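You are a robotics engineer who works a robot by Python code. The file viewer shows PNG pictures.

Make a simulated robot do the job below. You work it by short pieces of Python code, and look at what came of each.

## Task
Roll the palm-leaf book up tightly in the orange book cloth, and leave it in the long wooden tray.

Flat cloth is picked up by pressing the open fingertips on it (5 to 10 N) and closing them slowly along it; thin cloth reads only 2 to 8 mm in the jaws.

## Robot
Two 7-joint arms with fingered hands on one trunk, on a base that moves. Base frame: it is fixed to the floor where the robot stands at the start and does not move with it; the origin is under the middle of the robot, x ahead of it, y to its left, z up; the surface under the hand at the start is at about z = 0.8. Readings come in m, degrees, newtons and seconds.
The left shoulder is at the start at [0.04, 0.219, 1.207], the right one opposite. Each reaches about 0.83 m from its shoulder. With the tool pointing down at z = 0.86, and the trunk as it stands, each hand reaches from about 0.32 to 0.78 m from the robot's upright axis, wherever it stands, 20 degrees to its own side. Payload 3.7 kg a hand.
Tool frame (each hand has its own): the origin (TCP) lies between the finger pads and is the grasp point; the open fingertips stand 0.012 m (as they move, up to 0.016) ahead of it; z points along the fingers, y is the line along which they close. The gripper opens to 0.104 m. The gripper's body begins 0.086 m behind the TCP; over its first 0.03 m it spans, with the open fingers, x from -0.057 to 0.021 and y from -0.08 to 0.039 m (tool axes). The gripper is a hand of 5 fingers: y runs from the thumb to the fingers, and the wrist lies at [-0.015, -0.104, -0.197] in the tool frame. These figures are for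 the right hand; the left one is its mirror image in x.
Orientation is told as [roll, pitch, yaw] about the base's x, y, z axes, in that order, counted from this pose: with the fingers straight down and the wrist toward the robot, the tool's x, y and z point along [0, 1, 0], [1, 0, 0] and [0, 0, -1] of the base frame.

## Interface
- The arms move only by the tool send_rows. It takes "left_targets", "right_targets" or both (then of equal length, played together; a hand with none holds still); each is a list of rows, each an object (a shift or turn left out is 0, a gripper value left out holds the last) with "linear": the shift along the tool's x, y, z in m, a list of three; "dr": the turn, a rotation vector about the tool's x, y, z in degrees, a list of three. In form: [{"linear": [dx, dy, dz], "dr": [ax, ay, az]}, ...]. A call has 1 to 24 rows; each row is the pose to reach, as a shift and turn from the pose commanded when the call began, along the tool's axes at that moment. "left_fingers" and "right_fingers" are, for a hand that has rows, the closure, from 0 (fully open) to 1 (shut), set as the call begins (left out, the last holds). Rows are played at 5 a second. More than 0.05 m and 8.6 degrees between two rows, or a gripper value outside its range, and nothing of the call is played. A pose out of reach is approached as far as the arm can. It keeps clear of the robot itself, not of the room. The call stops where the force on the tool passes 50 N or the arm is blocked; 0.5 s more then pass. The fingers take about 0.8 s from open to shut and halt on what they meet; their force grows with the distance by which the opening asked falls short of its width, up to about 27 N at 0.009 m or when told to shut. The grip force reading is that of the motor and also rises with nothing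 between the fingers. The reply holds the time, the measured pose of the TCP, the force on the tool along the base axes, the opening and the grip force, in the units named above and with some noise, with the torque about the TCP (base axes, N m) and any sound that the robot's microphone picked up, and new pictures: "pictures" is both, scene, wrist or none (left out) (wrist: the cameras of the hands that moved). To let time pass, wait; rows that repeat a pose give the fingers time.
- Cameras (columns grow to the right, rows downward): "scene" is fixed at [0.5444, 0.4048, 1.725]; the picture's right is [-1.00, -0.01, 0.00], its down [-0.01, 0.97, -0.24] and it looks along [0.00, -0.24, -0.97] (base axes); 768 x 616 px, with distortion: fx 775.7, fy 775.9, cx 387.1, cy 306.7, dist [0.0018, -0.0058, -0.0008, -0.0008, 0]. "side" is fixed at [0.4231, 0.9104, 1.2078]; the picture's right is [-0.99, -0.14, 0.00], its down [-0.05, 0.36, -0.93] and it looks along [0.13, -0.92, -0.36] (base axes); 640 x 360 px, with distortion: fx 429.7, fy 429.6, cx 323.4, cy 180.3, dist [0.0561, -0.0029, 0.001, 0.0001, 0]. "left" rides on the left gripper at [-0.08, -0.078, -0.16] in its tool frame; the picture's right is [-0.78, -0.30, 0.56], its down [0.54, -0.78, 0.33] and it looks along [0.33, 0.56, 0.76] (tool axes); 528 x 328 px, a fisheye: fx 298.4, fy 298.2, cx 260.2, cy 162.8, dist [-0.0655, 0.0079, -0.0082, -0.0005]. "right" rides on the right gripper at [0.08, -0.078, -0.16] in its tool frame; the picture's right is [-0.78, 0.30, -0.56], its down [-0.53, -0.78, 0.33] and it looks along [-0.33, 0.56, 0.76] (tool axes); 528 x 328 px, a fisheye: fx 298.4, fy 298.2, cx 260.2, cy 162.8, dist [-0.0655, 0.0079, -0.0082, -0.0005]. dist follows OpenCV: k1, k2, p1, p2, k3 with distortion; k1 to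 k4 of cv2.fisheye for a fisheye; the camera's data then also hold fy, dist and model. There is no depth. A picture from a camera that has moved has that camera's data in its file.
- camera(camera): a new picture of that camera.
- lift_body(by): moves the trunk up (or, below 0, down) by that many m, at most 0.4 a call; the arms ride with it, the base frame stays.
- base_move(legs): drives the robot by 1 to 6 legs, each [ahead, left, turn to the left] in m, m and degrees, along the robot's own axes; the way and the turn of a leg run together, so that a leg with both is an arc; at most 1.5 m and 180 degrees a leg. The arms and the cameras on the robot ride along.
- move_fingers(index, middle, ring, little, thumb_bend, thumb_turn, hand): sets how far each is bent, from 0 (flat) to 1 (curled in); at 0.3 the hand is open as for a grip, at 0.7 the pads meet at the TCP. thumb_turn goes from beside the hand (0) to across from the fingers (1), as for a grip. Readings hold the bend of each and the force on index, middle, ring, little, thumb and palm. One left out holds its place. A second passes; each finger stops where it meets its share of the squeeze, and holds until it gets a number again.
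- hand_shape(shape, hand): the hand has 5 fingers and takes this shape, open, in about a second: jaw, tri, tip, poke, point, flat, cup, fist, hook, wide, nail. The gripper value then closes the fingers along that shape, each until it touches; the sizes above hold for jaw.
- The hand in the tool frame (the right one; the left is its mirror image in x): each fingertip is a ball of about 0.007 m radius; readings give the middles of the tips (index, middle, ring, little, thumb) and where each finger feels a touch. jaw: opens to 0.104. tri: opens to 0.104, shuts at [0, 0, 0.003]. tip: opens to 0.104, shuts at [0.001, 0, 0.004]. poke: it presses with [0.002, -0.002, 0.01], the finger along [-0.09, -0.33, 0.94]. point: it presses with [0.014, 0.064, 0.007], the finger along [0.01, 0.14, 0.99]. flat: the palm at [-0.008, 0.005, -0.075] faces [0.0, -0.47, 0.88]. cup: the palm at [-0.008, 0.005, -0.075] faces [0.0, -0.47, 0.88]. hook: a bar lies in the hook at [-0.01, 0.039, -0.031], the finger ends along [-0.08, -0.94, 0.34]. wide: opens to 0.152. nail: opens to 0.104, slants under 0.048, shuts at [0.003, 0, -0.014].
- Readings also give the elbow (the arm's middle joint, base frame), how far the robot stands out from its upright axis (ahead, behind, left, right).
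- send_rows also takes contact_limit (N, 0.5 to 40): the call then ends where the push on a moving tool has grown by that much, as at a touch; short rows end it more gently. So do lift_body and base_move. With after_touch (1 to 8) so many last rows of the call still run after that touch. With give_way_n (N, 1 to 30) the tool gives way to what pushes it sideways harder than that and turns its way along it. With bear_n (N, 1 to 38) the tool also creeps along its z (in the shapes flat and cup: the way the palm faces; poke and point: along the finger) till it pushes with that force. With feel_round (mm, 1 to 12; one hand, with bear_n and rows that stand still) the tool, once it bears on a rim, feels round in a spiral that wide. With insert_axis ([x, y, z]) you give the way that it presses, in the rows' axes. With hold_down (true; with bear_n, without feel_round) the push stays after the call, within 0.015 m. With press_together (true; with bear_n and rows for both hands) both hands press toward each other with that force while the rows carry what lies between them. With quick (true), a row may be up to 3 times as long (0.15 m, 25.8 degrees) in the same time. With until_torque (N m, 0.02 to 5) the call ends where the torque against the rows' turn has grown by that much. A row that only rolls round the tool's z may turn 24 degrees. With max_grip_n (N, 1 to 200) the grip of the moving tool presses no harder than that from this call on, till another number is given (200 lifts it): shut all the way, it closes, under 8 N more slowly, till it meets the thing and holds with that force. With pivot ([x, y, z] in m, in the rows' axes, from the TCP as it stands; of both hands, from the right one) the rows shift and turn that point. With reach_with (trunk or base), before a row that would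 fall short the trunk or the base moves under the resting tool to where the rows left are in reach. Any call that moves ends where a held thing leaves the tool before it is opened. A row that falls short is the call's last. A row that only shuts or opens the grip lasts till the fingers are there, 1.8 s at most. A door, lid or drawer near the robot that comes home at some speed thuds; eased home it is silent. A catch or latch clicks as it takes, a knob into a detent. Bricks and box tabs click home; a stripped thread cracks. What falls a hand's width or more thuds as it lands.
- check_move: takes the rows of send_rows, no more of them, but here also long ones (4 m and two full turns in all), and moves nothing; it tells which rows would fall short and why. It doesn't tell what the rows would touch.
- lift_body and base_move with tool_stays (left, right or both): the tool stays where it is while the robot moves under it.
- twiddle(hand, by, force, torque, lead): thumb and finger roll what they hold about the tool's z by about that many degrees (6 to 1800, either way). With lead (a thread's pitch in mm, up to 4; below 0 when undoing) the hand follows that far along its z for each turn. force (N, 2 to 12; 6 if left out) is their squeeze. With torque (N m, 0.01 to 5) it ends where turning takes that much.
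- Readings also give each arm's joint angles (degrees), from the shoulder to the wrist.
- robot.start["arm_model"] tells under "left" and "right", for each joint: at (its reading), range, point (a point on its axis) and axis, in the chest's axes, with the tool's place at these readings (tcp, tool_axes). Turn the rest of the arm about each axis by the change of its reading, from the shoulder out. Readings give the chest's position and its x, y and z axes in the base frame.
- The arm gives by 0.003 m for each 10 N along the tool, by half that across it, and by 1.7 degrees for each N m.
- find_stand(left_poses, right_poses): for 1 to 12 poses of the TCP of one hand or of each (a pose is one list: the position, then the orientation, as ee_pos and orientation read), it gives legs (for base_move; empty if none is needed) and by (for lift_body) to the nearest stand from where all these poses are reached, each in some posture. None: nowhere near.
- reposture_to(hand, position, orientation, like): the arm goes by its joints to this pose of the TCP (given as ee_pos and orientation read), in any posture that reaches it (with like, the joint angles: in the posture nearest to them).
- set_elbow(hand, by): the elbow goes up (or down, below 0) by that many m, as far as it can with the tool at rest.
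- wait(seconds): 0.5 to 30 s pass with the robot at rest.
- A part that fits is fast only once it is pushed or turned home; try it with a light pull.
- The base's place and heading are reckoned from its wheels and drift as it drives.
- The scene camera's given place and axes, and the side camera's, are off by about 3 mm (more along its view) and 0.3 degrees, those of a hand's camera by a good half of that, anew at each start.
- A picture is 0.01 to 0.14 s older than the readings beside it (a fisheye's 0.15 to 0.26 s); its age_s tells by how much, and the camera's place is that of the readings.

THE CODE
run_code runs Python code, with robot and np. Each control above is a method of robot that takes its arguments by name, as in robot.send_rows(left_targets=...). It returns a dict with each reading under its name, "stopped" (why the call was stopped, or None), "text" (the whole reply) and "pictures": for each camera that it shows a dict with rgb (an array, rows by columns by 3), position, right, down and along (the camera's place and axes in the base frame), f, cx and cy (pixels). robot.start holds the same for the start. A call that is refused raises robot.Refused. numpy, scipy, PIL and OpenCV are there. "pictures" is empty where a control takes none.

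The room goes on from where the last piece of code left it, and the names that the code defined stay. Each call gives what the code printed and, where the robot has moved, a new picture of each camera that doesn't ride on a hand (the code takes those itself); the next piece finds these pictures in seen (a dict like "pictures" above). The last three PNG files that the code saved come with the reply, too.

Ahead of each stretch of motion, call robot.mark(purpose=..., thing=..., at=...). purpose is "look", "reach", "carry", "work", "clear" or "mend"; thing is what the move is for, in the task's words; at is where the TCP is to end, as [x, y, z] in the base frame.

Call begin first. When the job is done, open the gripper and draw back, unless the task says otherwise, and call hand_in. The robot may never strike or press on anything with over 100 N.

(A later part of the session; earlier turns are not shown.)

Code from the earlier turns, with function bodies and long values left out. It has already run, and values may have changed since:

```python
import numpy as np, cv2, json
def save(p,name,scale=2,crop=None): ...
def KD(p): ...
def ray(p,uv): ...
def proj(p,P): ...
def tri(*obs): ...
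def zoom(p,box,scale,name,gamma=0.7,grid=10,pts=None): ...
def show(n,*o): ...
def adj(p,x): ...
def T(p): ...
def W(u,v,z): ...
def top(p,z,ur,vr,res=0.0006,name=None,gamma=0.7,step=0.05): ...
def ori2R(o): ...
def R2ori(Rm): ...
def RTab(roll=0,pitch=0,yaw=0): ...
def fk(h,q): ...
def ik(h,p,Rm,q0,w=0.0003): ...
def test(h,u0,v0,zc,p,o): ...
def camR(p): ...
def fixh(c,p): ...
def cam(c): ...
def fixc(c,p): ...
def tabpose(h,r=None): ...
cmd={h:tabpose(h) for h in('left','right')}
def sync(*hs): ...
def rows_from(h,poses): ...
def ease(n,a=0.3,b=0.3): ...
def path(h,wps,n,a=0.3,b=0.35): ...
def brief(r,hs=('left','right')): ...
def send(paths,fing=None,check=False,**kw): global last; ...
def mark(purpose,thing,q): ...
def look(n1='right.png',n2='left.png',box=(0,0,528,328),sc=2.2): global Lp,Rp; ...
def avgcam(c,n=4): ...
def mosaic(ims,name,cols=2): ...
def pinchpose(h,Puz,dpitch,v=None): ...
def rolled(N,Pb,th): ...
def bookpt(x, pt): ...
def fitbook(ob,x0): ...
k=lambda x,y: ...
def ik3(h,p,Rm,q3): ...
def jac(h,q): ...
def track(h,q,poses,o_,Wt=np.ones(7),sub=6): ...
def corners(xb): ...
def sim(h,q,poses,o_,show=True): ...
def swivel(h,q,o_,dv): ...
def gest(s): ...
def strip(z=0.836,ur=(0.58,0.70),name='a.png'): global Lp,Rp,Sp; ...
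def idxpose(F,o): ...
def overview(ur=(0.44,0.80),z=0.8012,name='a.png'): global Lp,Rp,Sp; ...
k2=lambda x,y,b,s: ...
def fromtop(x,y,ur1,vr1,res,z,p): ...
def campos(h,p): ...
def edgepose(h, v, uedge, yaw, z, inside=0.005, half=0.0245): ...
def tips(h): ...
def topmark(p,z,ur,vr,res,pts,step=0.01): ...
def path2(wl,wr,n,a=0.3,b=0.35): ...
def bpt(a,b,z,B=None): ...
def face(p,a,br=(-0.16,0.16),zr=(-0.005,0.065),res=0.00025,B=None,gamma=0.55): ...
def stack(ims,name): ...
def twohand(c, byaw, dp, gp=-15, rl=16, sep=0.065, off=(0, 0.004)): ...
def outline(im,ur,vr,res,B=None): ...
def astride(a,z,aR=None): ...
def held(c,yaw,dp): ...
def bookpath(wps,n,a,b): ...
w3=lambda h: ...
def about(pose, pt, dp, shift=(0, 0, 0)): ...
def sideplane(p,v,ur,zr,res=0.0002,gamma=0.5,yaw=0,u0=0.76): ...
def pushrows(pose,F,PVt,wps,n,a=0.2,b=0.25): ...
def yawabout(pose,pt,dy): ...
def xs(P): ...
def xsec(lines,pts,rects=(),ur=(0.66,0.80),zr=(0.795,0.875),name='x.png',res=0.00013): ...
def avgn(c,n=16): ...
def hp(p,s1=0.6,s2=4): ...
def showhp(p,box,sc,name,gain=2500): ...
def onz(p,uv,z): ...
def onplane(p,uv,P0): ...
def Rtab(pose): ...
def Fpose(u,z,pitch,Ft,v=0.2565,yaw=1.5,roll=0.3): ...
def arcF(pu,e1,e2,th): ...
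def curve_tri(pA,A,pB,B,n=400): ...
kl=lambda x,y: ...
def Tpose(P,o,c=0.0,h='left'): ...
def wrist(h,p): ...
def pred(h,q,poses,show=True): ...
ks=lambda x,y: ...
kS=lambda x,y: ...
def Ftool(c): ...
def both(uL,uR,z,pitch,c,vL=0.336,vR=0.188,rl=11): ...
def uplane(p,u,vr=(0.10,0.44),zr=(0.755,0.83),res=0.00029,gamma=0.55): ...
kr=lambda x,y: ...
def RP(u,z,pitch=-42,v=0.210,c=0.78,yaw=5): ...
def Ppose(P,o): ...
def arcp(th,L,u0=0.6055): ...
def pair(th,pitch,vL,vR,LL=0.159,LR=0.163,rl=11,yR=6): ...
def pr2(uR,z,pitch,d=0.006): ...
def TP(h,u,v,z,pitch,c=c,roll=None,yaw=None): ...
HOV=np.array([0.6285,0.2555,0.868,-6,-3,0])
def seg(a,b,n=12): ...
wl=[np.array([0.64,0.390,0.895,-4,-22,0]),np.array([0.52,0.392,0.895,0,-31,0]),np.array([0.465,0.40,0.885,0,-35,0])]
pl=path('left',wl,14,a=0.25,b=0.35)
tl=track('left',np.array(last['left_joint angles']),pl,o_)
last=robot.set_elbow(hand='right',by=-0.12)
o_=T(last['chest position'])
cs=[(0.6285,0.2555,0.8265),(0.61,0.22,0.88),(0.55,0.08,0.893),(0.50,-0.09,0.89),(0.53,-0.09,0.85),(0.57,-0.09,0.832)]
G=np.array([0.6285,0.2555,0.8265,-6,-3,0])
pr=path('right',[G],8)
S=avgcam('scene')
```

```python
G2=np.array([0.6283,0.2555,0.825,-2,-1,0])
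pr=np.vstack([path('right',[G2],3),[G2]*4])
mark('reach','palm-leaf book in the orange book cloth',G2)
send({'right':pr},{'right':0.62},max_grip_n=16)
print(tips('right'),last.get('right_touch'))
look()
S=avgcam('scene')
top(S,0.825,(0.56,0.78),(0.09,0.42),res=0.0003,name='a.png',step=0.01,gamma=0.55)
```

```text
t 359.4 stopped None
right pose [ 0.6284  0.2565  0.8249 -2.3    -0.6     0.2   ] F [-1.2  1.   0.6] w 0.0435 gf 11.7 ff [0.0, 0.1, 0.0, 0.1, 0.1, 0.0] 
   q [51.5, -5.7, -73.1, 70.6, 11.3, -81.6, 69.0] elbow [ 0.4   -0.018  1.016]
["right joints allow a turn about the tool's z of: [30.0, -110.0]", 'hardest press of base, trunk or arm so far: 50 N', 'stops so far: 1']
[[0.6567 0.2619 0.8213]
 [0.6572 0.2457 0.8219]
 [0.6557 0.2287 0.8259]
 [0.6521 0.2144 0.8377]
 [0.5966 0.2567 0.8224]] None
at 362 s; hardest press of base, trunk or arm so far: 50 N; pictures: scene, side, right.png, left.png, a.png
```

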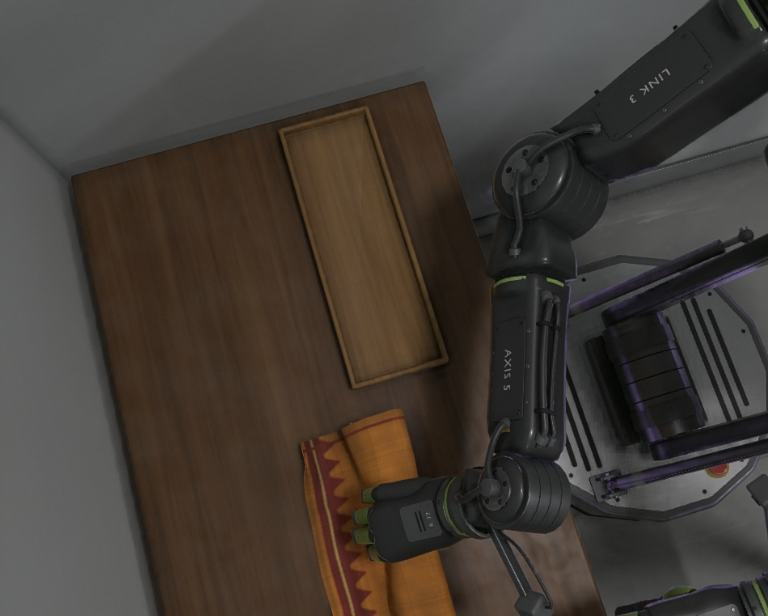

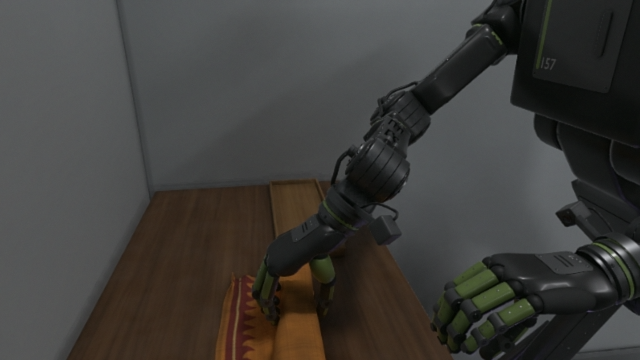

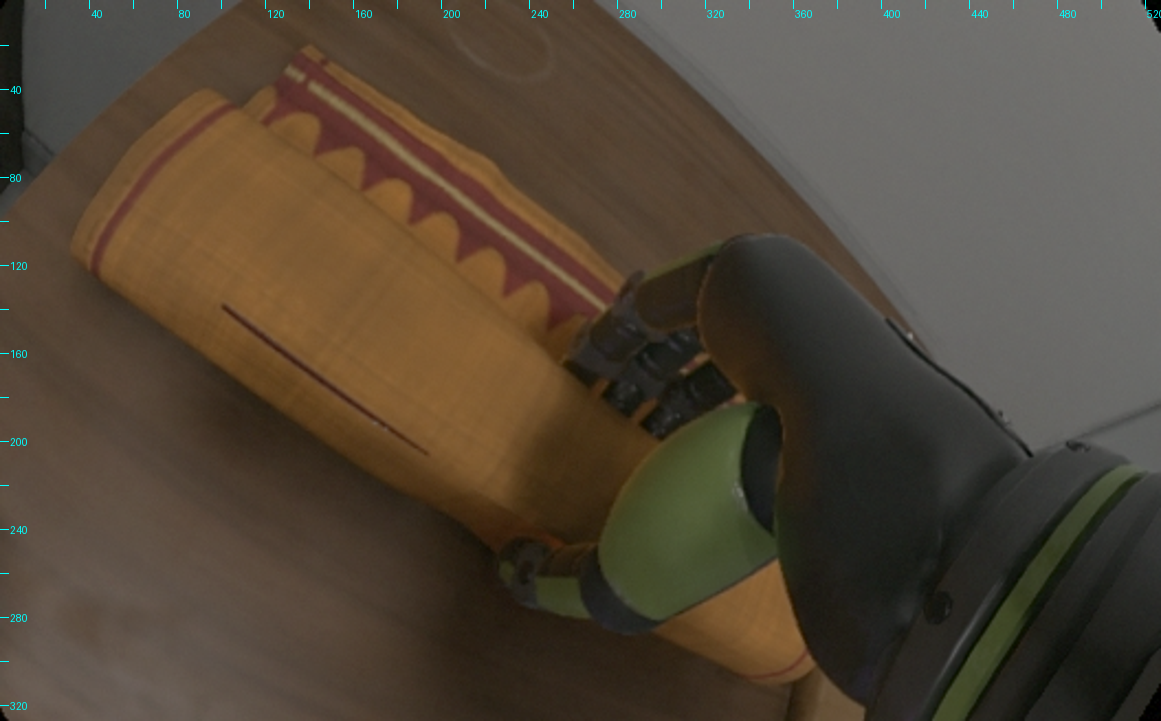

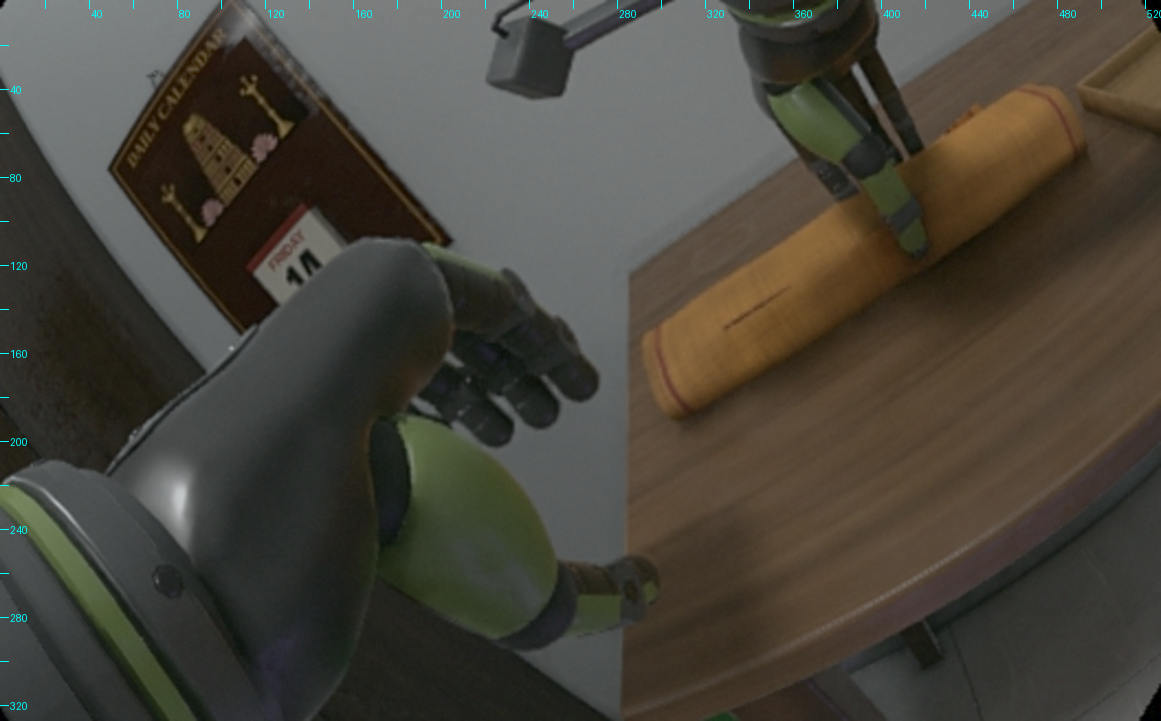

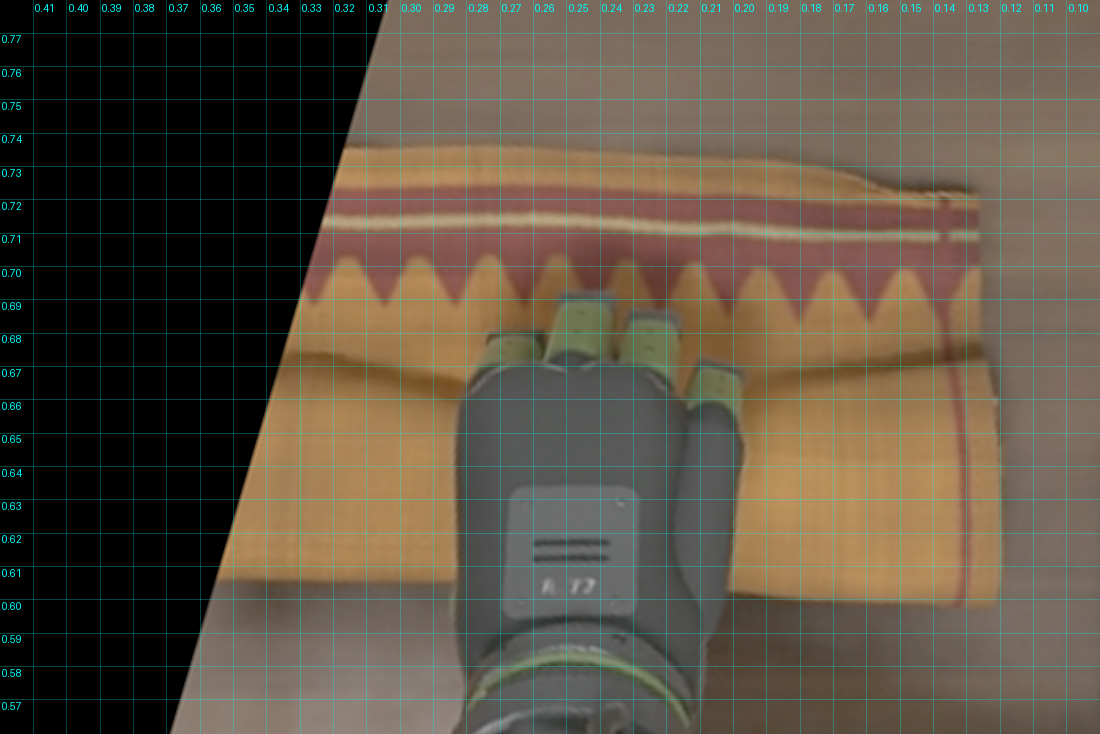

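```python
o_=T(last['chest position'])
qR=np.array(last['right_joint angles'])
for mid in ((0.575,0.14),(0.56,0.10)):
    w1=[np.r_[0.628,0.256,0.87,-2,-1,0.5],np.r_[0.61,0.22,0.908,-2,-2,1.5],np.r_[mid[0],mid[1],0.912,-2,-3,2]]
    q=pred('right',qR,w1)
    for dv in (0.08,0.12,0.16):
        q2=swivel('right',q,o_,dv)
        pred('right',q2,[np.r_[0.52,0.0,0.912,-2,-3,2],np.r_[0.485,-0.09,0.905,-2,-3,2],np.r_[0.52,-0.09,0.848,-2,-1,2],np.r_[0.565,-0.09,0.831,-2,-1,2]])
```

```text
r [ 0.628  0.256  0.87  -2.    -1.     0.5  ] q [ 54.  -5. -71.  76.  13. -87.  68.] el [ 0.412 -0.023  1.03 ] wr [0.521 0.247 1.066] cam [0.547 0.341 1.026]
r [ 0.61   0.22   0.908 -2.    -2.     1.5  ] q [ 55.   3. -69.  91.  15. -95.  67.] el [ 0.416 -0.064  1.031] wr [0.499 0.209 1.102] cam [0.524 0.303 1.062]
r [ 0.575  0.14   0.912 -2.    -3.     2.   ] q [ 50.  17. -68. 111.  16. -99.  67.] el [ 0.395 -0.145  1.018] wr [0.461 0.128 1.104] cam [0.486 0.222 1.065]
  swivel right [  28.    2.  -43.  111.   -7. -101.   38.] [ 0.316 -0.065  0.936]
r [ 0.52   0.     0.912 -2.    -3.     2.   ] q [  15.   22.  -28.  133.    6. -100.   33.] el [ 0.244 -0.18   0.925] wr [ 0.406 -0.012  1.104] cam [0.431 0.082 1.065]
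r [ 0.485 -0.09   0.905 -2.    -3.     2.   ] q [ -1.  37.  -9. 140.  19. -90.  30.] el [ 0.167 -0.255  0.951] wr [ 0.371 -0.102  1.097] cam [ 0.396 -0.008  1.058]
r [ 0.52  -0.09   0.848 -2.    -1.     2.   ] q [  1.  34. -14. 127.  16. -81.  27.] el [ 0.175 -0.24   0.942] wr [ 0.413 -0.102  1.044] cam [ 0.436 -0.007  1.004]
r [ 0.565 -0.09   0.831 -2.    -1.     2.   ] q [  7.  31. -17. 116.  16. -77.  25.] el [ 0.207 -0.226  0.938] wr [ 0.458 -0.102  1.027] cam [ 0.481 -0.007  0.987]
  swivel right [ 22.  -6. -35. 111. -15. -99.  28.] [ 0.286 -0.024  0.924]
r [ 0.52   0.     0.912 -2.    -3.     2.   ] q [   9.   11.  -20.  133.   -1. -101.   19.] el [ 0.222 -0.123  0.903] wr [ 0.406 -0.012  1.104] cam [0.431 0.082 1.065]
r [ 0.485 -0.09   0.905 -2.    -3.     2.   ] q [ -3.  22.  -1. 140.  14. -95.  14.] el [ 0.158 -0.184  0.912] wr [ 0.371 -0.102  1.097] cam [ 0.396 -0.008  1.058]
r [ 0.52  -0.09   0.848 -2.    -1.     2.   ] q [ -2.  20.  -5. 127.  12. -84.  13.] el [ 0.162 -0.175  0.909] wr [ 0.413 -0.102  1.044] cam [ 0.436 -0.007  1.004]
r [ 0.565 -0.09   0.831 -2.    -1.     2.   ] q [  5.  19.  -7. 116.  11. -80.  11.] el [ 0.196 -0.167  0.909] wr [ 0.458 -0.102  1.027] cam [ 0.481 -0.007  0.987]
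  swivel right [ 17. -13. -29. 111. -23. -96.  18.] [0.26  0.016 0.921]
r [ 0.52   0.     0.912 -2.    -3.     2.   ] q [   6.    1.  -14.  133.   -7. -100.    8.] el [ 0.207 -0.067  0.895] wr [ 0.406 -0.012  1.104] cam [0.431 0.082 1.065]
r [ 0.485 -0.09   0.905 -2.    -3.     2.   ] q [ -3.   9.   4. 140.   9. -97.   1.] el [ 0.159 -0.12   0.895] wr [ 0.371 -0.102  1.097] cam [ 0.396 -0.008  1.058]
r [ 0.52  -0.09   0.848 -2.    -1.     2.   ] q [ -2.   8.   2. 127.   7. -87.   0.] el [ 0.16  -0.115  0.894] wr [ 0.413 -0.102  1.044] cam [ 0.436 -0.007  1.004]
r [ 0.565 -0.09   0.831 -2.    -1.     2.   ] q [  4.   8.   1. 116.   7. -82.  -0.] el [ 0.195 -0.112  0.896] wr [ 0.458 -0.102  1.027] cam [ 0.481 -0.007  0.987]
r [ 0.628  0.256  0.87  -2.    -1.     0.5  ] q [ 54.  -5. -71.  76.  13. -87.  68.] el [ 0.412 -0.023  1.03 ] wr [0.521 0.247 1.066] cam [0.547 0.341 1.026]
r [ 0.61   0.22   0.908 -2.    -2.     1.5  ] q [ 55.   3. -69.  91.  15. -95.  67.] el [ 0.416 -0.064  1.031] wr [0.499 0.209 1.102] cam [0.524 0.303 1.062]
r [ 0.56   0.1    0.912 -2.    -3.     2.   ] q [ 48.  25. -66. 118.  18. -98.  67.] el [ 0.378 -0.184  1.018] wr [0.446 0.088 1.104] cam [0.471 0.182 1.065]
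  swivel right [  26.    9.  -41.  118.   -3. -102.   38.] [ 0.305 -0.104  0.932]
r [ 0.52   0.     0.912 -2.    -3.     2.   ] q [  16.   24.  -29.  133.    7. -100.   35.] el [ 0.248 -0.189  0.93 ] wr [ 0.406 -0.012  1.104] cam [0.431 0.082 1.065]
r [ 0.485 -0.09   0.905 -2.    -3.     2.   ] q [ -1.  39. -11. 140.  20. -89.  33.] el [ 0.169 -0.266  0.96 ] wr [ 0.371 -0.102  1.097] cam [ 0.396 -0.008  1.058]
r [ 0.52  -0.09   0.848 -2.    -1.     2.   ] q [  1.  36. -16. 127.  17. -80.  30.] el [ 0.178 -0.25   0.949] wr [ 0.413 -0.102  1.044] cam [ 0.436 -0.007  1.004]
r [ 0.565 -0.09   0.831 -2.    -1.     2.   ] q [  8.  33. -19. 116.  17. -77.  27.] el [ 0.21  -0.235  0.944] wr [ 0.458 -0.102  1.027] cam [ 0.481 -0.007  0.987]
  swivel right [  20.    1.  -34.  118.  -10. -101.   28.] [ 0.278 -0.064  0.917]
r [ 0.52   0.     0.912 -2.    -3.     2.   ] q [  11.   14.  -22.  133.    1. -101.   23.] el [ 0.227 -0.138  0.907] wr [ 0.406 -0.012  1.104] cam [0.431 0.082 1.065]
r [ 0.485 -0.09   0.905 -2.    -3.     2.   ] q [ -3.  25.  -3. 140.  16. -94.  18.] el [ 0.159 -0.202  0.92 ] wr [ 0.371 -0.102  1.097] cam [ 0.396 -0.008  1.058]
r [ 0.52  -0.09   0.848 -2.    -1.     2.   ] q [ -2.  23.  -7. 127.  13. -84.  16.] el [ 0.164 -0.191  0.915] wr [ 0.413 -0.102  1.044] cam [ 0.436 -0.007  1.004]
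r [ 0.565 -0.09   0.831 -2.    -1.     2.   ] q [  5.  22.  -9. 116.  13. -80.  15.] el [ 0.198 -0.182  0.915] wr [ 0.458 -0.102  1.027] cam [ 0.481 -0.007  0.987]
  swivel right [ 16.  -6. -28. 118. -17. -99.  19.] [ 0.255 -0.024  0.911]
r [ 0.52   0.     0.912 -2.    -3.     2.   ] q [   7.    5.  -16.  133.   -5. -101.   12.] el [ 0.212 -0.088  0.897] wr [ 0.406 -0.012  1.104] cam [0.431 0.082 1.065]
r [ 0.485 -0.09   0.905 -2.    -3.     2.   ] q [ -3.  14.   2. 140.  11. -97.   6.] el [ 0.158 -0.144  0.9  ] wr [ 0.371 -0.102  1.097] cam [ 0.396 -0.008  1.058]
r [ 0.52  -0.09   0.848 -2.    -1.     2.   ] q [ -2.  13.  -0. 127.   9. -86.   5.] el [ 0.16  -0.137  0.898] wr [ 0.413 -0.102  1.044] cam [ 0.436 -0.007  1.004]
r [ 0.565 -0.09   0.831 -2.    -1.     2.   ] q [  4.  12.  -2. 116.   9. -82.   4.] el [ 0.195 -0.133  0.9  ] wr [ 0.458 -0.102  1.027] cam [ 0.481 -0.007  0.987]
at 362 s; hardest press of base, trunk or arm so far: 50 N; pictures: none, as the robot has not moved
```

```python
w1=[np.r_[0.629,0.256,0.865,-2,-1,0.5],np.r_[0.615,0.225,0.906,-2,-2,1.5],np.r_[0.565,0.12,0.912,-2,-2,2]]
pr=path('right',w1,16,a=0.35,b=0.35)
mark('carry','palm-leaf book in the orange book cloth',w1[-1])
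send({'right':pr})
print(tips('right'))
look()
```

```text
t 365.9 stopped None
right pose [ 0.5656  0.1219  0.9137 -2.1    -2.      2.    ] F [ 0.2  0.2 -2.9] w 0.0417 gf 6.5 ff [0.0, 0.0, 0.1, 0.0, 1.4, 0.0] 
   q [64.8, 24.0, -82.6, 114.3, 28.5, -93.4, 80.9] elbow [ 0.421 -0.181  1.082]
["right joints allow a turn about the tool's z of: [100.0, -230.0]", 'hardest press of base, trunk or arm so far: 50 N', 'stops so far: 1']
[[0.5934 0.1282 0.9112]
 [0.5922 0.1116 0.9108]
 [0.5924 0.0945 0.9145]
 [0.5889 0.0803 0.9276]
 [0.5334 0.1207 0.9093]]
at 366 s; hardest press of base, trunk or arm so far: 50 N; pictures: scene, side, right.png, left.png
```

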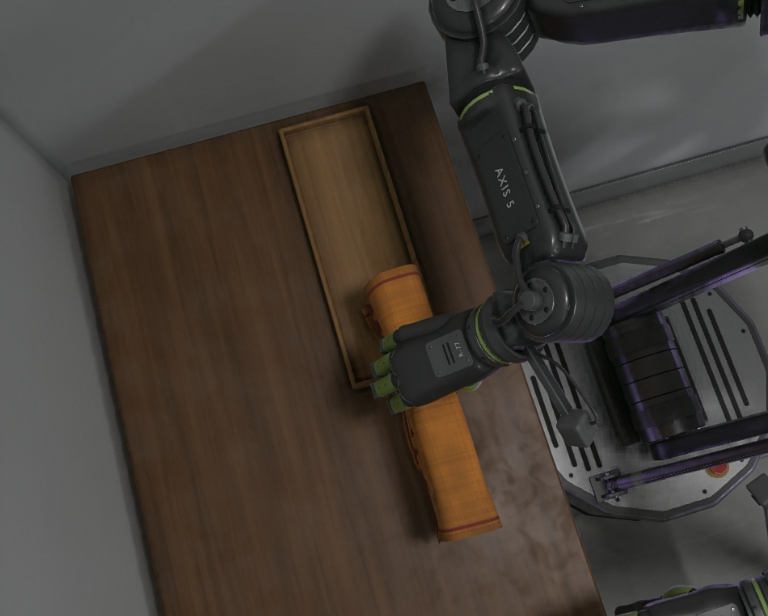

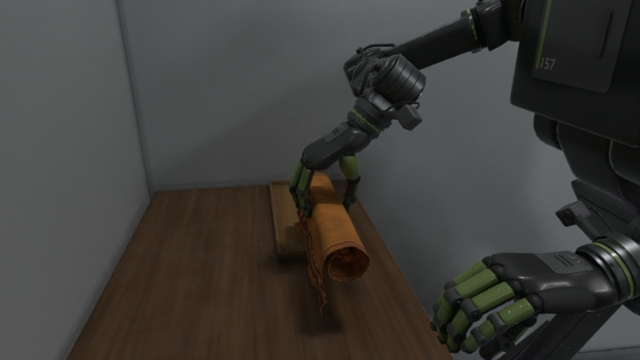

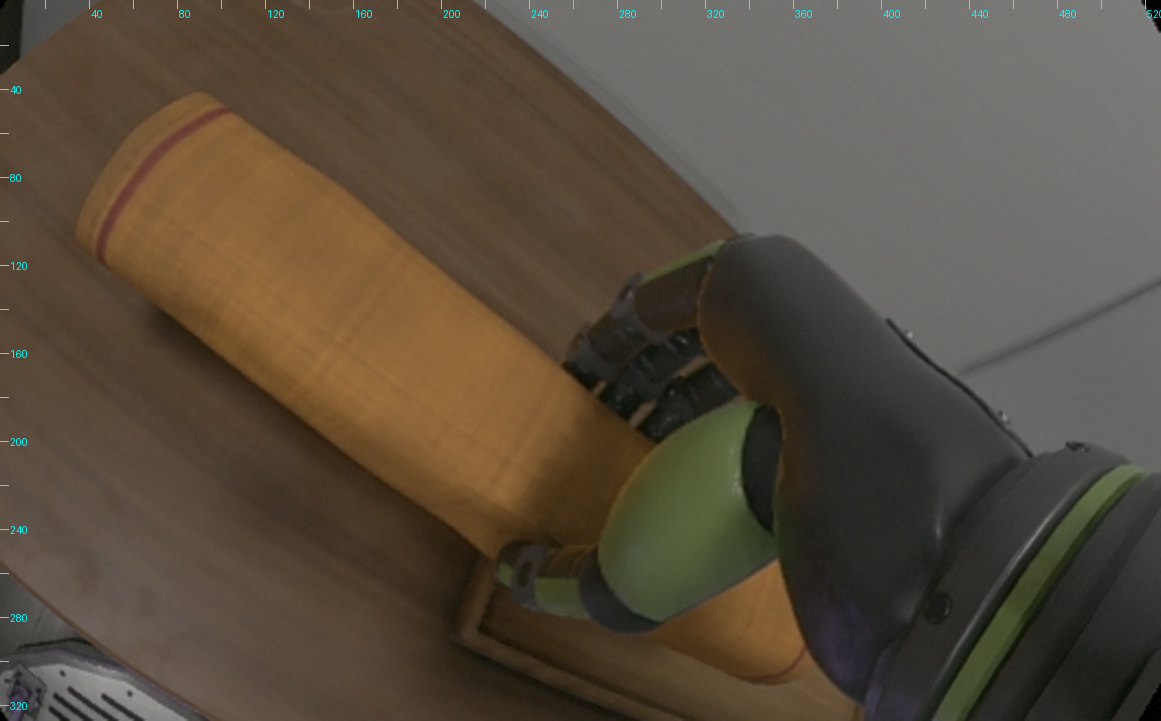

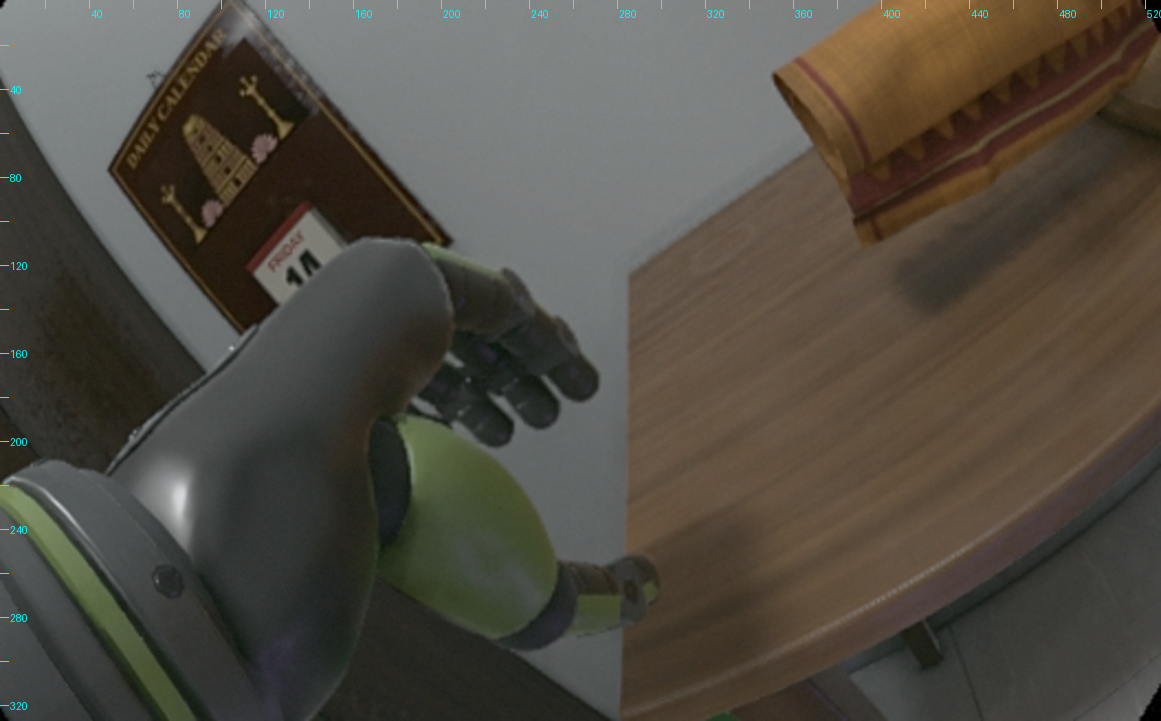

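```python
D=avgcam('side');zoom(D,(275,150,395,330),5.5,'a.png',gamma=0.5)
S=avgcam('scene')
top(S,0.91,(0.49,0.65),(-0.04,0.31),res=0.0003,name='b.png',step=0.01,gamma=0.55)
Lp=avgcam('left');zoom(Lp,(340,0,528,130),6,'c.png',gamma=0.55)
print(last['text'])
```

```text
clock: 365.9
left_ee_pos: [0.3232, 0.5218, 0.8867]
left_orientation: [-0.2, -34.8, 17.4]
left_contact_force: [0.0, -0.3, 0.1]
left_torque: [0.04, 0.02, -0.04]
left_grip_width: 0.0501
left_grip_force: 0.0
left_shape: jaw
left_bend: [0.5, 0.5, 0.5, 0.5, 0.51, 1.0]
left_finger forces: [0.1, 0.1, 0.0, 0.1, 0.0, 0.0]
left_fingertips: [[-0.0058, 0.0328, 0.0039], [0.011, 0.0327, 0.0034], [0.0277, 0.0334, 0.0004], [0.0428, 0.0355, -0.0123], [-0.0006, -0.0343, 0.0033]]
left_joint angles: [-39.8, 18.1, 3.5, 139.4, -7.7, -29.3, 25.0]
left_elbow: [-0.1622, 0.4416, 0.9647]
right_ee_pos: [0.5028, 0.2863, 0.9137]
right_orientation: [-2.1, -2.0, 19.5]
right_contact_force: [0.1, 0.2, -2.9]
right_torque: [0.02, -0.01, 0.0]
right_grip_width: 0.0417
right_grip_force: 6.5
right_shape: jaw
right_bend: [0.54, 0.54, 0.55, 0.59, 0.55, 1.0]
right_finger forces: [0.0, 0.0, 0.1, 0.0, 1.4, 0.0]
right_fingertips: [[0.0055, 0.0279, 0.0033], [-0.011, 0.0261, 0.0042], [-0.0283, 0.0258, 0.0011], [-0.0428, 0.0223, -0.0116], [0.0001, -0.0324, 0.0033]]
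right_touch: [-, -, -, -, [0.0008, -0.0246, 0.0028]]
right_joint angles: [64.8, 24.0, -82.6, 114.3, 28.5, -93.4, 80.9]
right_elbow: [0.456, -0.0461, 1.0823]
right joints allow a turn about the tool's z of: [100.0, -230.0]
trunk travel left (down, up): [-0.446, 0.026]
robot x, y, heading: [0.0636, 0.1842, 16.9]
stands out: [0.516, 0.311, 0.382, 0.39]
chest position: [0.0623, 0.1802, 1.2071]
chest axes: [[0.9568, 0.2907, -0.0009], [-0.2907, 0.9568, -0.0005], [0.0007, 0.0007, 1.0]]
hardest press of base, trunk or arm so far: 50 N
stops so far: 1
at 366 s; hardest press of base, trunk or arm so far: 50 N; pictures: a.png, b.png, c.png
```

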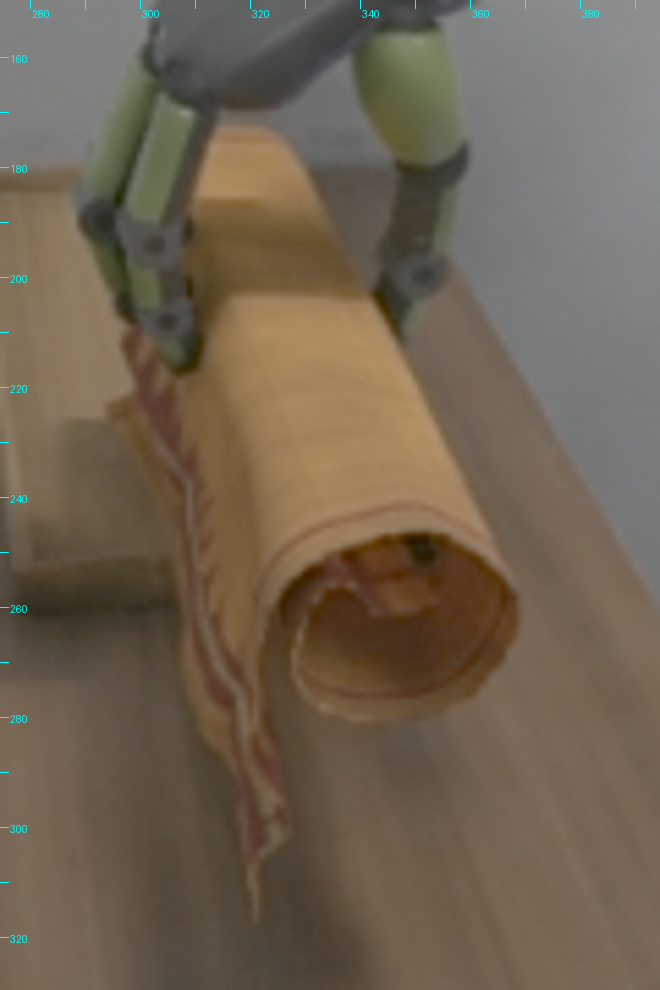

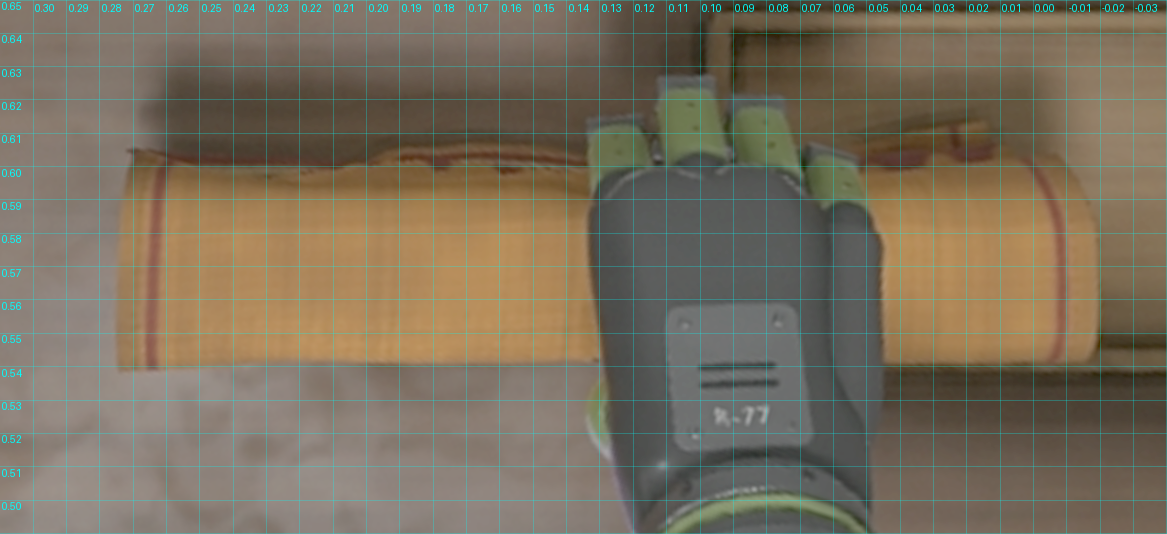

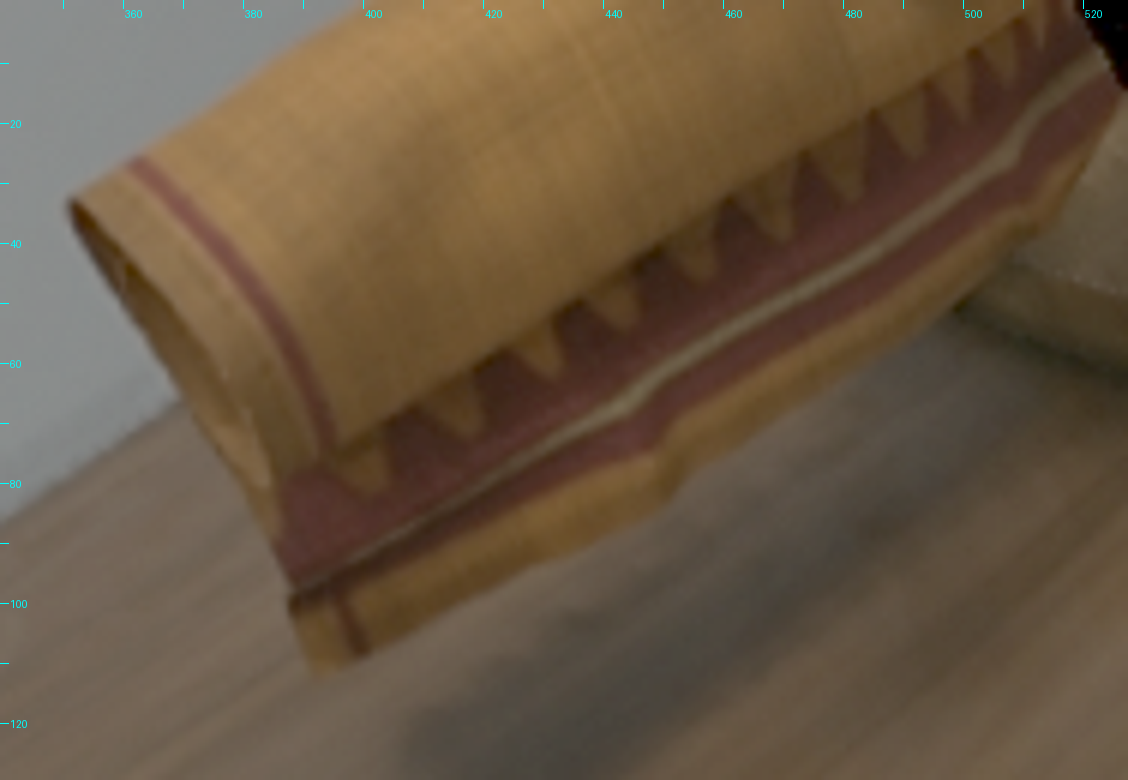

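```python
qR=np.array(last['right_joint angles']);oc=T(last['chest position'])
cur=tabpose('right')
P_=[np.r_[0.52,0.0,0.912,-2,-8,2],np.r_[0.478,-0.09,0.895,-2,-10,2],np.r_[0.52,-0.09,0.848,-2,-4,2],np.r_[0.565,-0.09,0.831,-2,-1,2]]
for back in (0.12,0.17):
    o_=oc-np.array([back,0,0])
    q=track('right',qR,[cur],o_,sub=20)[-1][0];print('back',back,np.round(q),np.round(jac('right',q)[3][3]+o_,3))
    for dv in (0,0.06,0.12):
        q2=swivel('right',q,o_,dv) if dv else q
        pred('right',q2,P_)
o_=oc
```

```text
back 0.12 [ 69.  19. -80.  87.  34. -78.  67.] [ 0.321 -0.151  1.102]
r [ 0.52   0.     0.912 -2.    -8.     2.   ] q [ 64.  43. -80. 111.  27. -73.  70.] el [ 0.253 -0.272  1.104] wr [ 0.39  -0.013  1.093] cam [0.418 0.082 1.057]
r [  0.478  -0.09    0.895  -2.    -10.      2.   ] q [ 58.  62. -80. 120.  22. -62.  71.] el [ 0.175 -0.34   1.122] wr [ 0.342 -0.103  1.071] cam [ 0.371 -0.008  1.036]
r [ 0.52  -0.09   0.848 -2.    -4.     2.   ] q [ 59.  54. -82. 104.  30. -56.  64.] el [ 0.209 -0.312  1.106] wr [ 0.403 -0.102  1.038] cam [ 0.428 -0.008  0.999]
r [ 0.565 -0.09   0.831 -2.    -1.     2.   ] q [ 62.  46. -83.  89.  38. -52.  56.] el [ 0.24  -0.284  1.1  ] wr [ 0.458 -0.102  1.027] cam [ 0.481 -0.007  0.987]
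  swivel right [ 46.   6. -45.  87.   9. -88.  41.] [ 0.27  -0.09   0.998]
r [ 0.52   0.     0.912 -2.    -8.     2.   ] q [ 33.  27. -38. 111.  13. -84.  40.] el [ 0.201 -0.204  0.974] wr [ 0.39  -0.013  1.093] cam [0.418 0.082 1.057]
r [  0.478  -0.09    0.895  -2.    -10.      2.   ] q [ 19.  44. -28. 120.  19. -73.  40.] el [ 0.124 -0.283  0.991] wr [ 0.342 -0.103  1.071] cam [ 0.371 -0.008  1.036]
r [ 0.52  -0.09   0.848 -2.    -4.     2.   ] q [ 26.  38. -33. 104.  22. -70.  34.] el [ 0.158 -0.255  0.983] wr [ 0.403 -0.102  1.038] cam [ 0.428 -0.008  0.999]
r [ 0.565 -0.09   0.831 -2.    -1.     2.   ] q [ 33.  33. -35.  89.  25. -67.  28.] el [ 0.196 -0.229  0.987] wr [ 0.458 -0.102  1.027] cam [ 0.481 -0.007  0.987]
  swivel right [ 37.  -5. -28.  87.  -6. -89.  26.] [ 0.238 -0.03   0.968]
r [ 0.52   0.     0.912 -2.    -8.     2.   ] q [ 23.  11. -20. 111.   2. -87.  19.] el [ 0.173 -0.121  0.927] wr [ 0.39  -0.013  1.093] cam [0.418 0.082 1.057]
r [  0.478  -0.09    0.895  -2.    -10.      2.   ] q [ 10.  22.  -8. 120.  13. -80.  15.] el [ 0.104 -0.186  0.921] wr [ 0.342 -0.103  1.071] cam [ 0.371 -0.008  1.036]
r [ 0.52  -0.09   0.848 -2.    -4.     2.   ] q [ 17.  20. -11. 104.  13. -76.  13.] el [ 0.14  -0.173  0.927] wr [ 0.403 -0.102  1.038] cam [ 0.428 -0.008  0.999]
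r [ 0.565 -0.09   0.831 -2.    -1.     2.   ] q [ 26.  17. -13.  89.  14. -73.  10.] el [ 0.182 -0.159  0.942] wr [ 0.458 -0.102  1.027] cam [ 0.481 -0.007  0.987]
back 0.17 [ 71.  14. -79.  73.  36. -71.  60.] [ 0.279 -0.125  1.111]
r [ 0.52   0.     0.912 -2.    -8.     2.   ] q [ 66.  39. -79.  99.  30. -68.  65.] el [ 0.22  -0.252  1.105] wr [ 0.39  -0.013  1.093] cam [0.418 0.082 1.057]
r [  0.478  -0.09    0.895  -2.    -10.      2.   ] q [ 60.  56. -79. 109.  27. -58.  66.] el [ 0.151 -0.322  1.115] wr [ 0.342 -0.103  1.071] cam [ 0.371 -0.008  1.036]
r [ 0.52  -0.09   0.848 -2.    -4.     2.   ] q [ 62.  47. -81.  92.  35. -53.  57.] el [ 0.185 -0.289  1.101] wr [ 0.403 -0.102  1.038] cam [ 0.428 -0.008  0.999]
r [ 0.565 -0.09   0.831 -2.    -1.     2.   ] q [ 64.  39. -82.  75.  44. -49.  47.] el [ 0.216 -0.253  1.098] wr [ 0.458 -0.102  1.027] cam [ 0.481 -0.007  0.987]
  swivel right [ 51.   2. -41.  73.   9. -81.  36.] [ 0.237 -0.065  1.018]
r [ 0.52   0.     0.912 -2.    -8.     2.   ] q [ 37.  22. -34.  99.  13. -80.  33.] el [ 0.174 -0.175  0.978] wr [ 0.39  -0.013  1.093] cam [0.418 0.082 1.057]
r [  0.478  -0.09    0.895  -2.    -10.      2.   ] q [ 24.  36. -26. 109.  20. -72.  31.] el [ 0.105 -0.25   0.977] wr [ 0.342 -0.103  1.071] cam [ 0.371 -0.008  1.036]
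r [ 0.52  -0.09   0.848 -2.    -4.     2.   ] q [ 31.  31. -30.  92.  22. -68.  26.] el [ 0.141 -0.222  0.978] wr [ 0.403 -0.102  1.038] cam [ 0.428 -0.008  0.999]
r [ 0.565 -0.09   0.831 -2.    -1.     2.   ] q [ 39.  25. -32.  75.  24. -64.  20.] el [ 0.181 -0.193  0.993] wr [ 0.458 -0.102  1.027] cam [ 0.481 -0.007  0.987]
  swivel right [ 43. -10. -21.  73.  -9. -81.  20.] [ 0.209 -0.005  0.995]
r [ 0.52   0.     0.912 -2.    -8.     2.   ] q [ 29.   4. -14.  99.  -1. -82.  12.] el [ 0.151 -0.085  0.938] wr [ 0.39  -0.013  1.093] cam [0.418 0.082 1.057]
r [  0.478  -0.09    0.895  -2.    -10.      2.   ] q [ 17.  14.  -5. 109.  10. -79.   7.] el [ 0.094 -0.144  0.919] wr [ 0.342 -0.103  1.071] cam [ 0.371 -0.008  1.036]
r [ 0.52  -0.09   0.848 -2.    -4.     2.   ] q [ 25.  12.  -7.  92.  10. -74.   5.] el [ 0.13  -0.134  0.934] wr [ 0.403 -0.102  1.038] cam [ 0.428 -0.008  0.999]
r [ 0.565 -0.09   0.831 -2.    -1.     2.   ] q [ 34.  11.  -8.  75.  10. -69.   3.] el [ 0.173 -0.124  0.959] wr [ 0.458 -0.102  1.027] cam [ 0.481 -0.007  0.987]
at 366 s; hardest press of base, trunk or arm so far: 50 N; pictures: none, as the robot has not moved
```

```python
mark('carry','palm-leaf book in the orange book cloth',cmd['right'])
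send({'right':np.array([cmd['right']]*3)},{'right':0.66},max_grip_n=10)
print(tips('right'))
last=robot.base_move(legs=[[-0.16,0,0]],tool_stays='right',contact_limit=15)
brief(last);print(last['robot x, y, heading'])
sync('left','right')
```

```text
t 366.9 stopped None
right pose [ 0.5659  0.1219  0.9137 -2.     -2.      1.9   ] F [-0.5 -0.3 -1.7] w 0.0412 gf 9.9 ff [0.0, 0.0, 0.2, 0.0, 1.7, 0.0] 
   q [64.8, 23.9, -82.5, 114.2, 28.6, -93.4, 80.8] elbow [ 0.421 -0.181  1.082]
["right joints allow a turn about the tool's z of: [100.0, -230.0]", 'hardest press of base, trunk or arm so far: 50 N', 'stops so far: 1']
[[0.5937 0.1282 0.9112]
 [0.5925 0.1116 0.9108]
 [0.5925 0.0943 0.9158]
 [0.5892 0.0802 0.9276]
 [0.534  0.1224 0.9091]]
t 371.0 stopped None
left pose [  0.3109   0.4022   0.8852  -0.2    -34.7      0.    ] F [-0.3 -0.2 -0.3] w 0.0501 gf 0.0 ff [0.0, 0.1, 0.0, 0.0, 0.0, 0.1] 
   q [-39.8, 18.1, 3.5, 139.4, -7.7, -29.3, 25.0] elbow [-0.178  0.473  0.963]
right pose [ 0.5735  0.1213  0.913  -2.2    -2.      2.    ] F [-0.4  0.2 -2.4] w 0.0412 gf 9.9 ff [0.0, 0.0, 0.0, 0.1, 1.6, 0.0] 
   q [70.9, 14.8, -79.0, 75.9, 36.0, -72.0, 61.3] elbow [ 0.293 -0.133  1.109]
['hardest press of base, trunk or arm so far: 50 N', 'stops so far: 1']
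[-0.086, 0.1337, 16.6]
at 371 s; hardest press of base, trunk or arm so far: 50 N; pictures: scene, side
```

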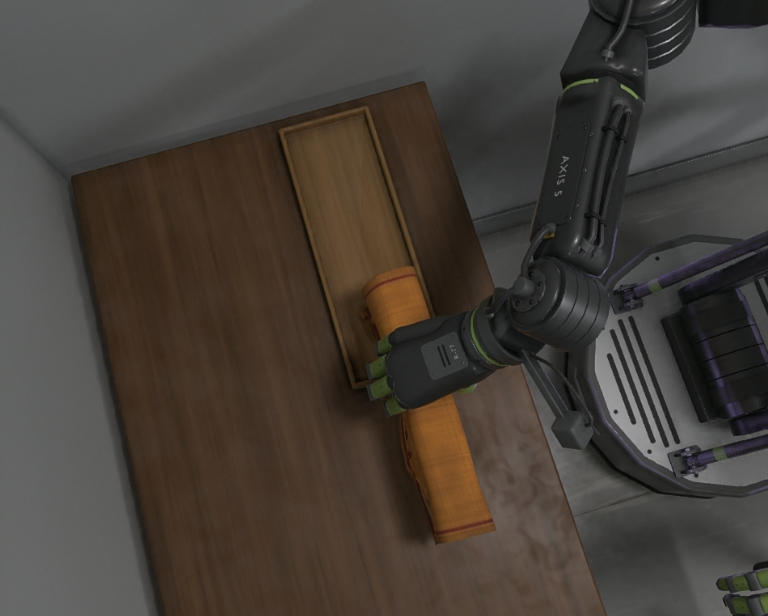

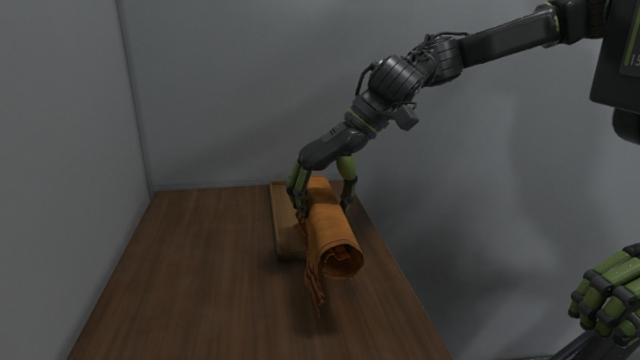

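```python
last=robot.set_elbow(hand='right',by=-0.125)
brief(last,['right']);sync('right')
o_=T(last['chest position'])
pred('right',np.array(last['right_joint angles']),P_)
S=avgcam('scene');D=avgcam('side')
top(S,0.91,(0.49,0.66),(-0.04,0.31),res=0.0003,name='b.png',step=0.01,gamma=0.55)
zoom(D,(270,150,390,330),5.5,'a.png',gamma=0.5)
top(S,0.816,(0.50,0.68),(-0.29,0.10),res=0.00033,name='c.png',step=0.01,gamma=0.55)
```

```text
t 373.6 stopped None
right pose [ 0.5719  0.1215  0.9144 -2.1    -1.9     2.1   ] F [-0.8  0.6 -1.9] w 0.0412 gf 9.9 ff [0.0, 0.0, 0.1, 0.0, 1.5, 0.1] 
   q [42.0, -9.5, -22.3, 75.9, -7.6, -82.3, 20.8] elbow [ 0.219 -0.009  0.99 ]
['hardest press of base, trunk or arm so far: 50 N', 'stops so far: 1']
r [ 0.52   0.     0.912 -2.    -8.     2.   ] q [ 26.   5. -15. 103.  -0. -84.  13.] el [ 0.156 -0.092  0.934] wr [ 0.39  -0.013  1.093] cam [0.418 0.082 1.057]
r [  0.478  -0.09    0.895  -2.    -10.      2.   ] q [ 15.  16.  -5. 113.  11. -79.   8.] el [ 0.096 -0.152  0.918] wr [ 0.342 -0.103  1.071] cam [ 0.371 -0.008  1.036]
r [ 0.52  -0.09   0.848 -2.    -4.     2.   ] q [ 22.  14.  -8.  95.  11. -75.   6.] el [ 0.132 -0.141  0.93 ] wr [ 0.403 -0.102  1.038] cam [ 0.428 -0.008  0.999]
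r [ 0.565 -0.09   0.831 -2.    -1.     2.   ] q [ 31.  12.  -9.  79.  11. -71.   4.] el [ 0.175 -0.13   0.952] wr [ 0.458 -0.102  1.027] cam [ 0.481 -0.007  0.987]
at 378 s; hardest press of base, trunk or arm so far: 50 N; pictures: scene, side, b.png, a.png, c.png
```

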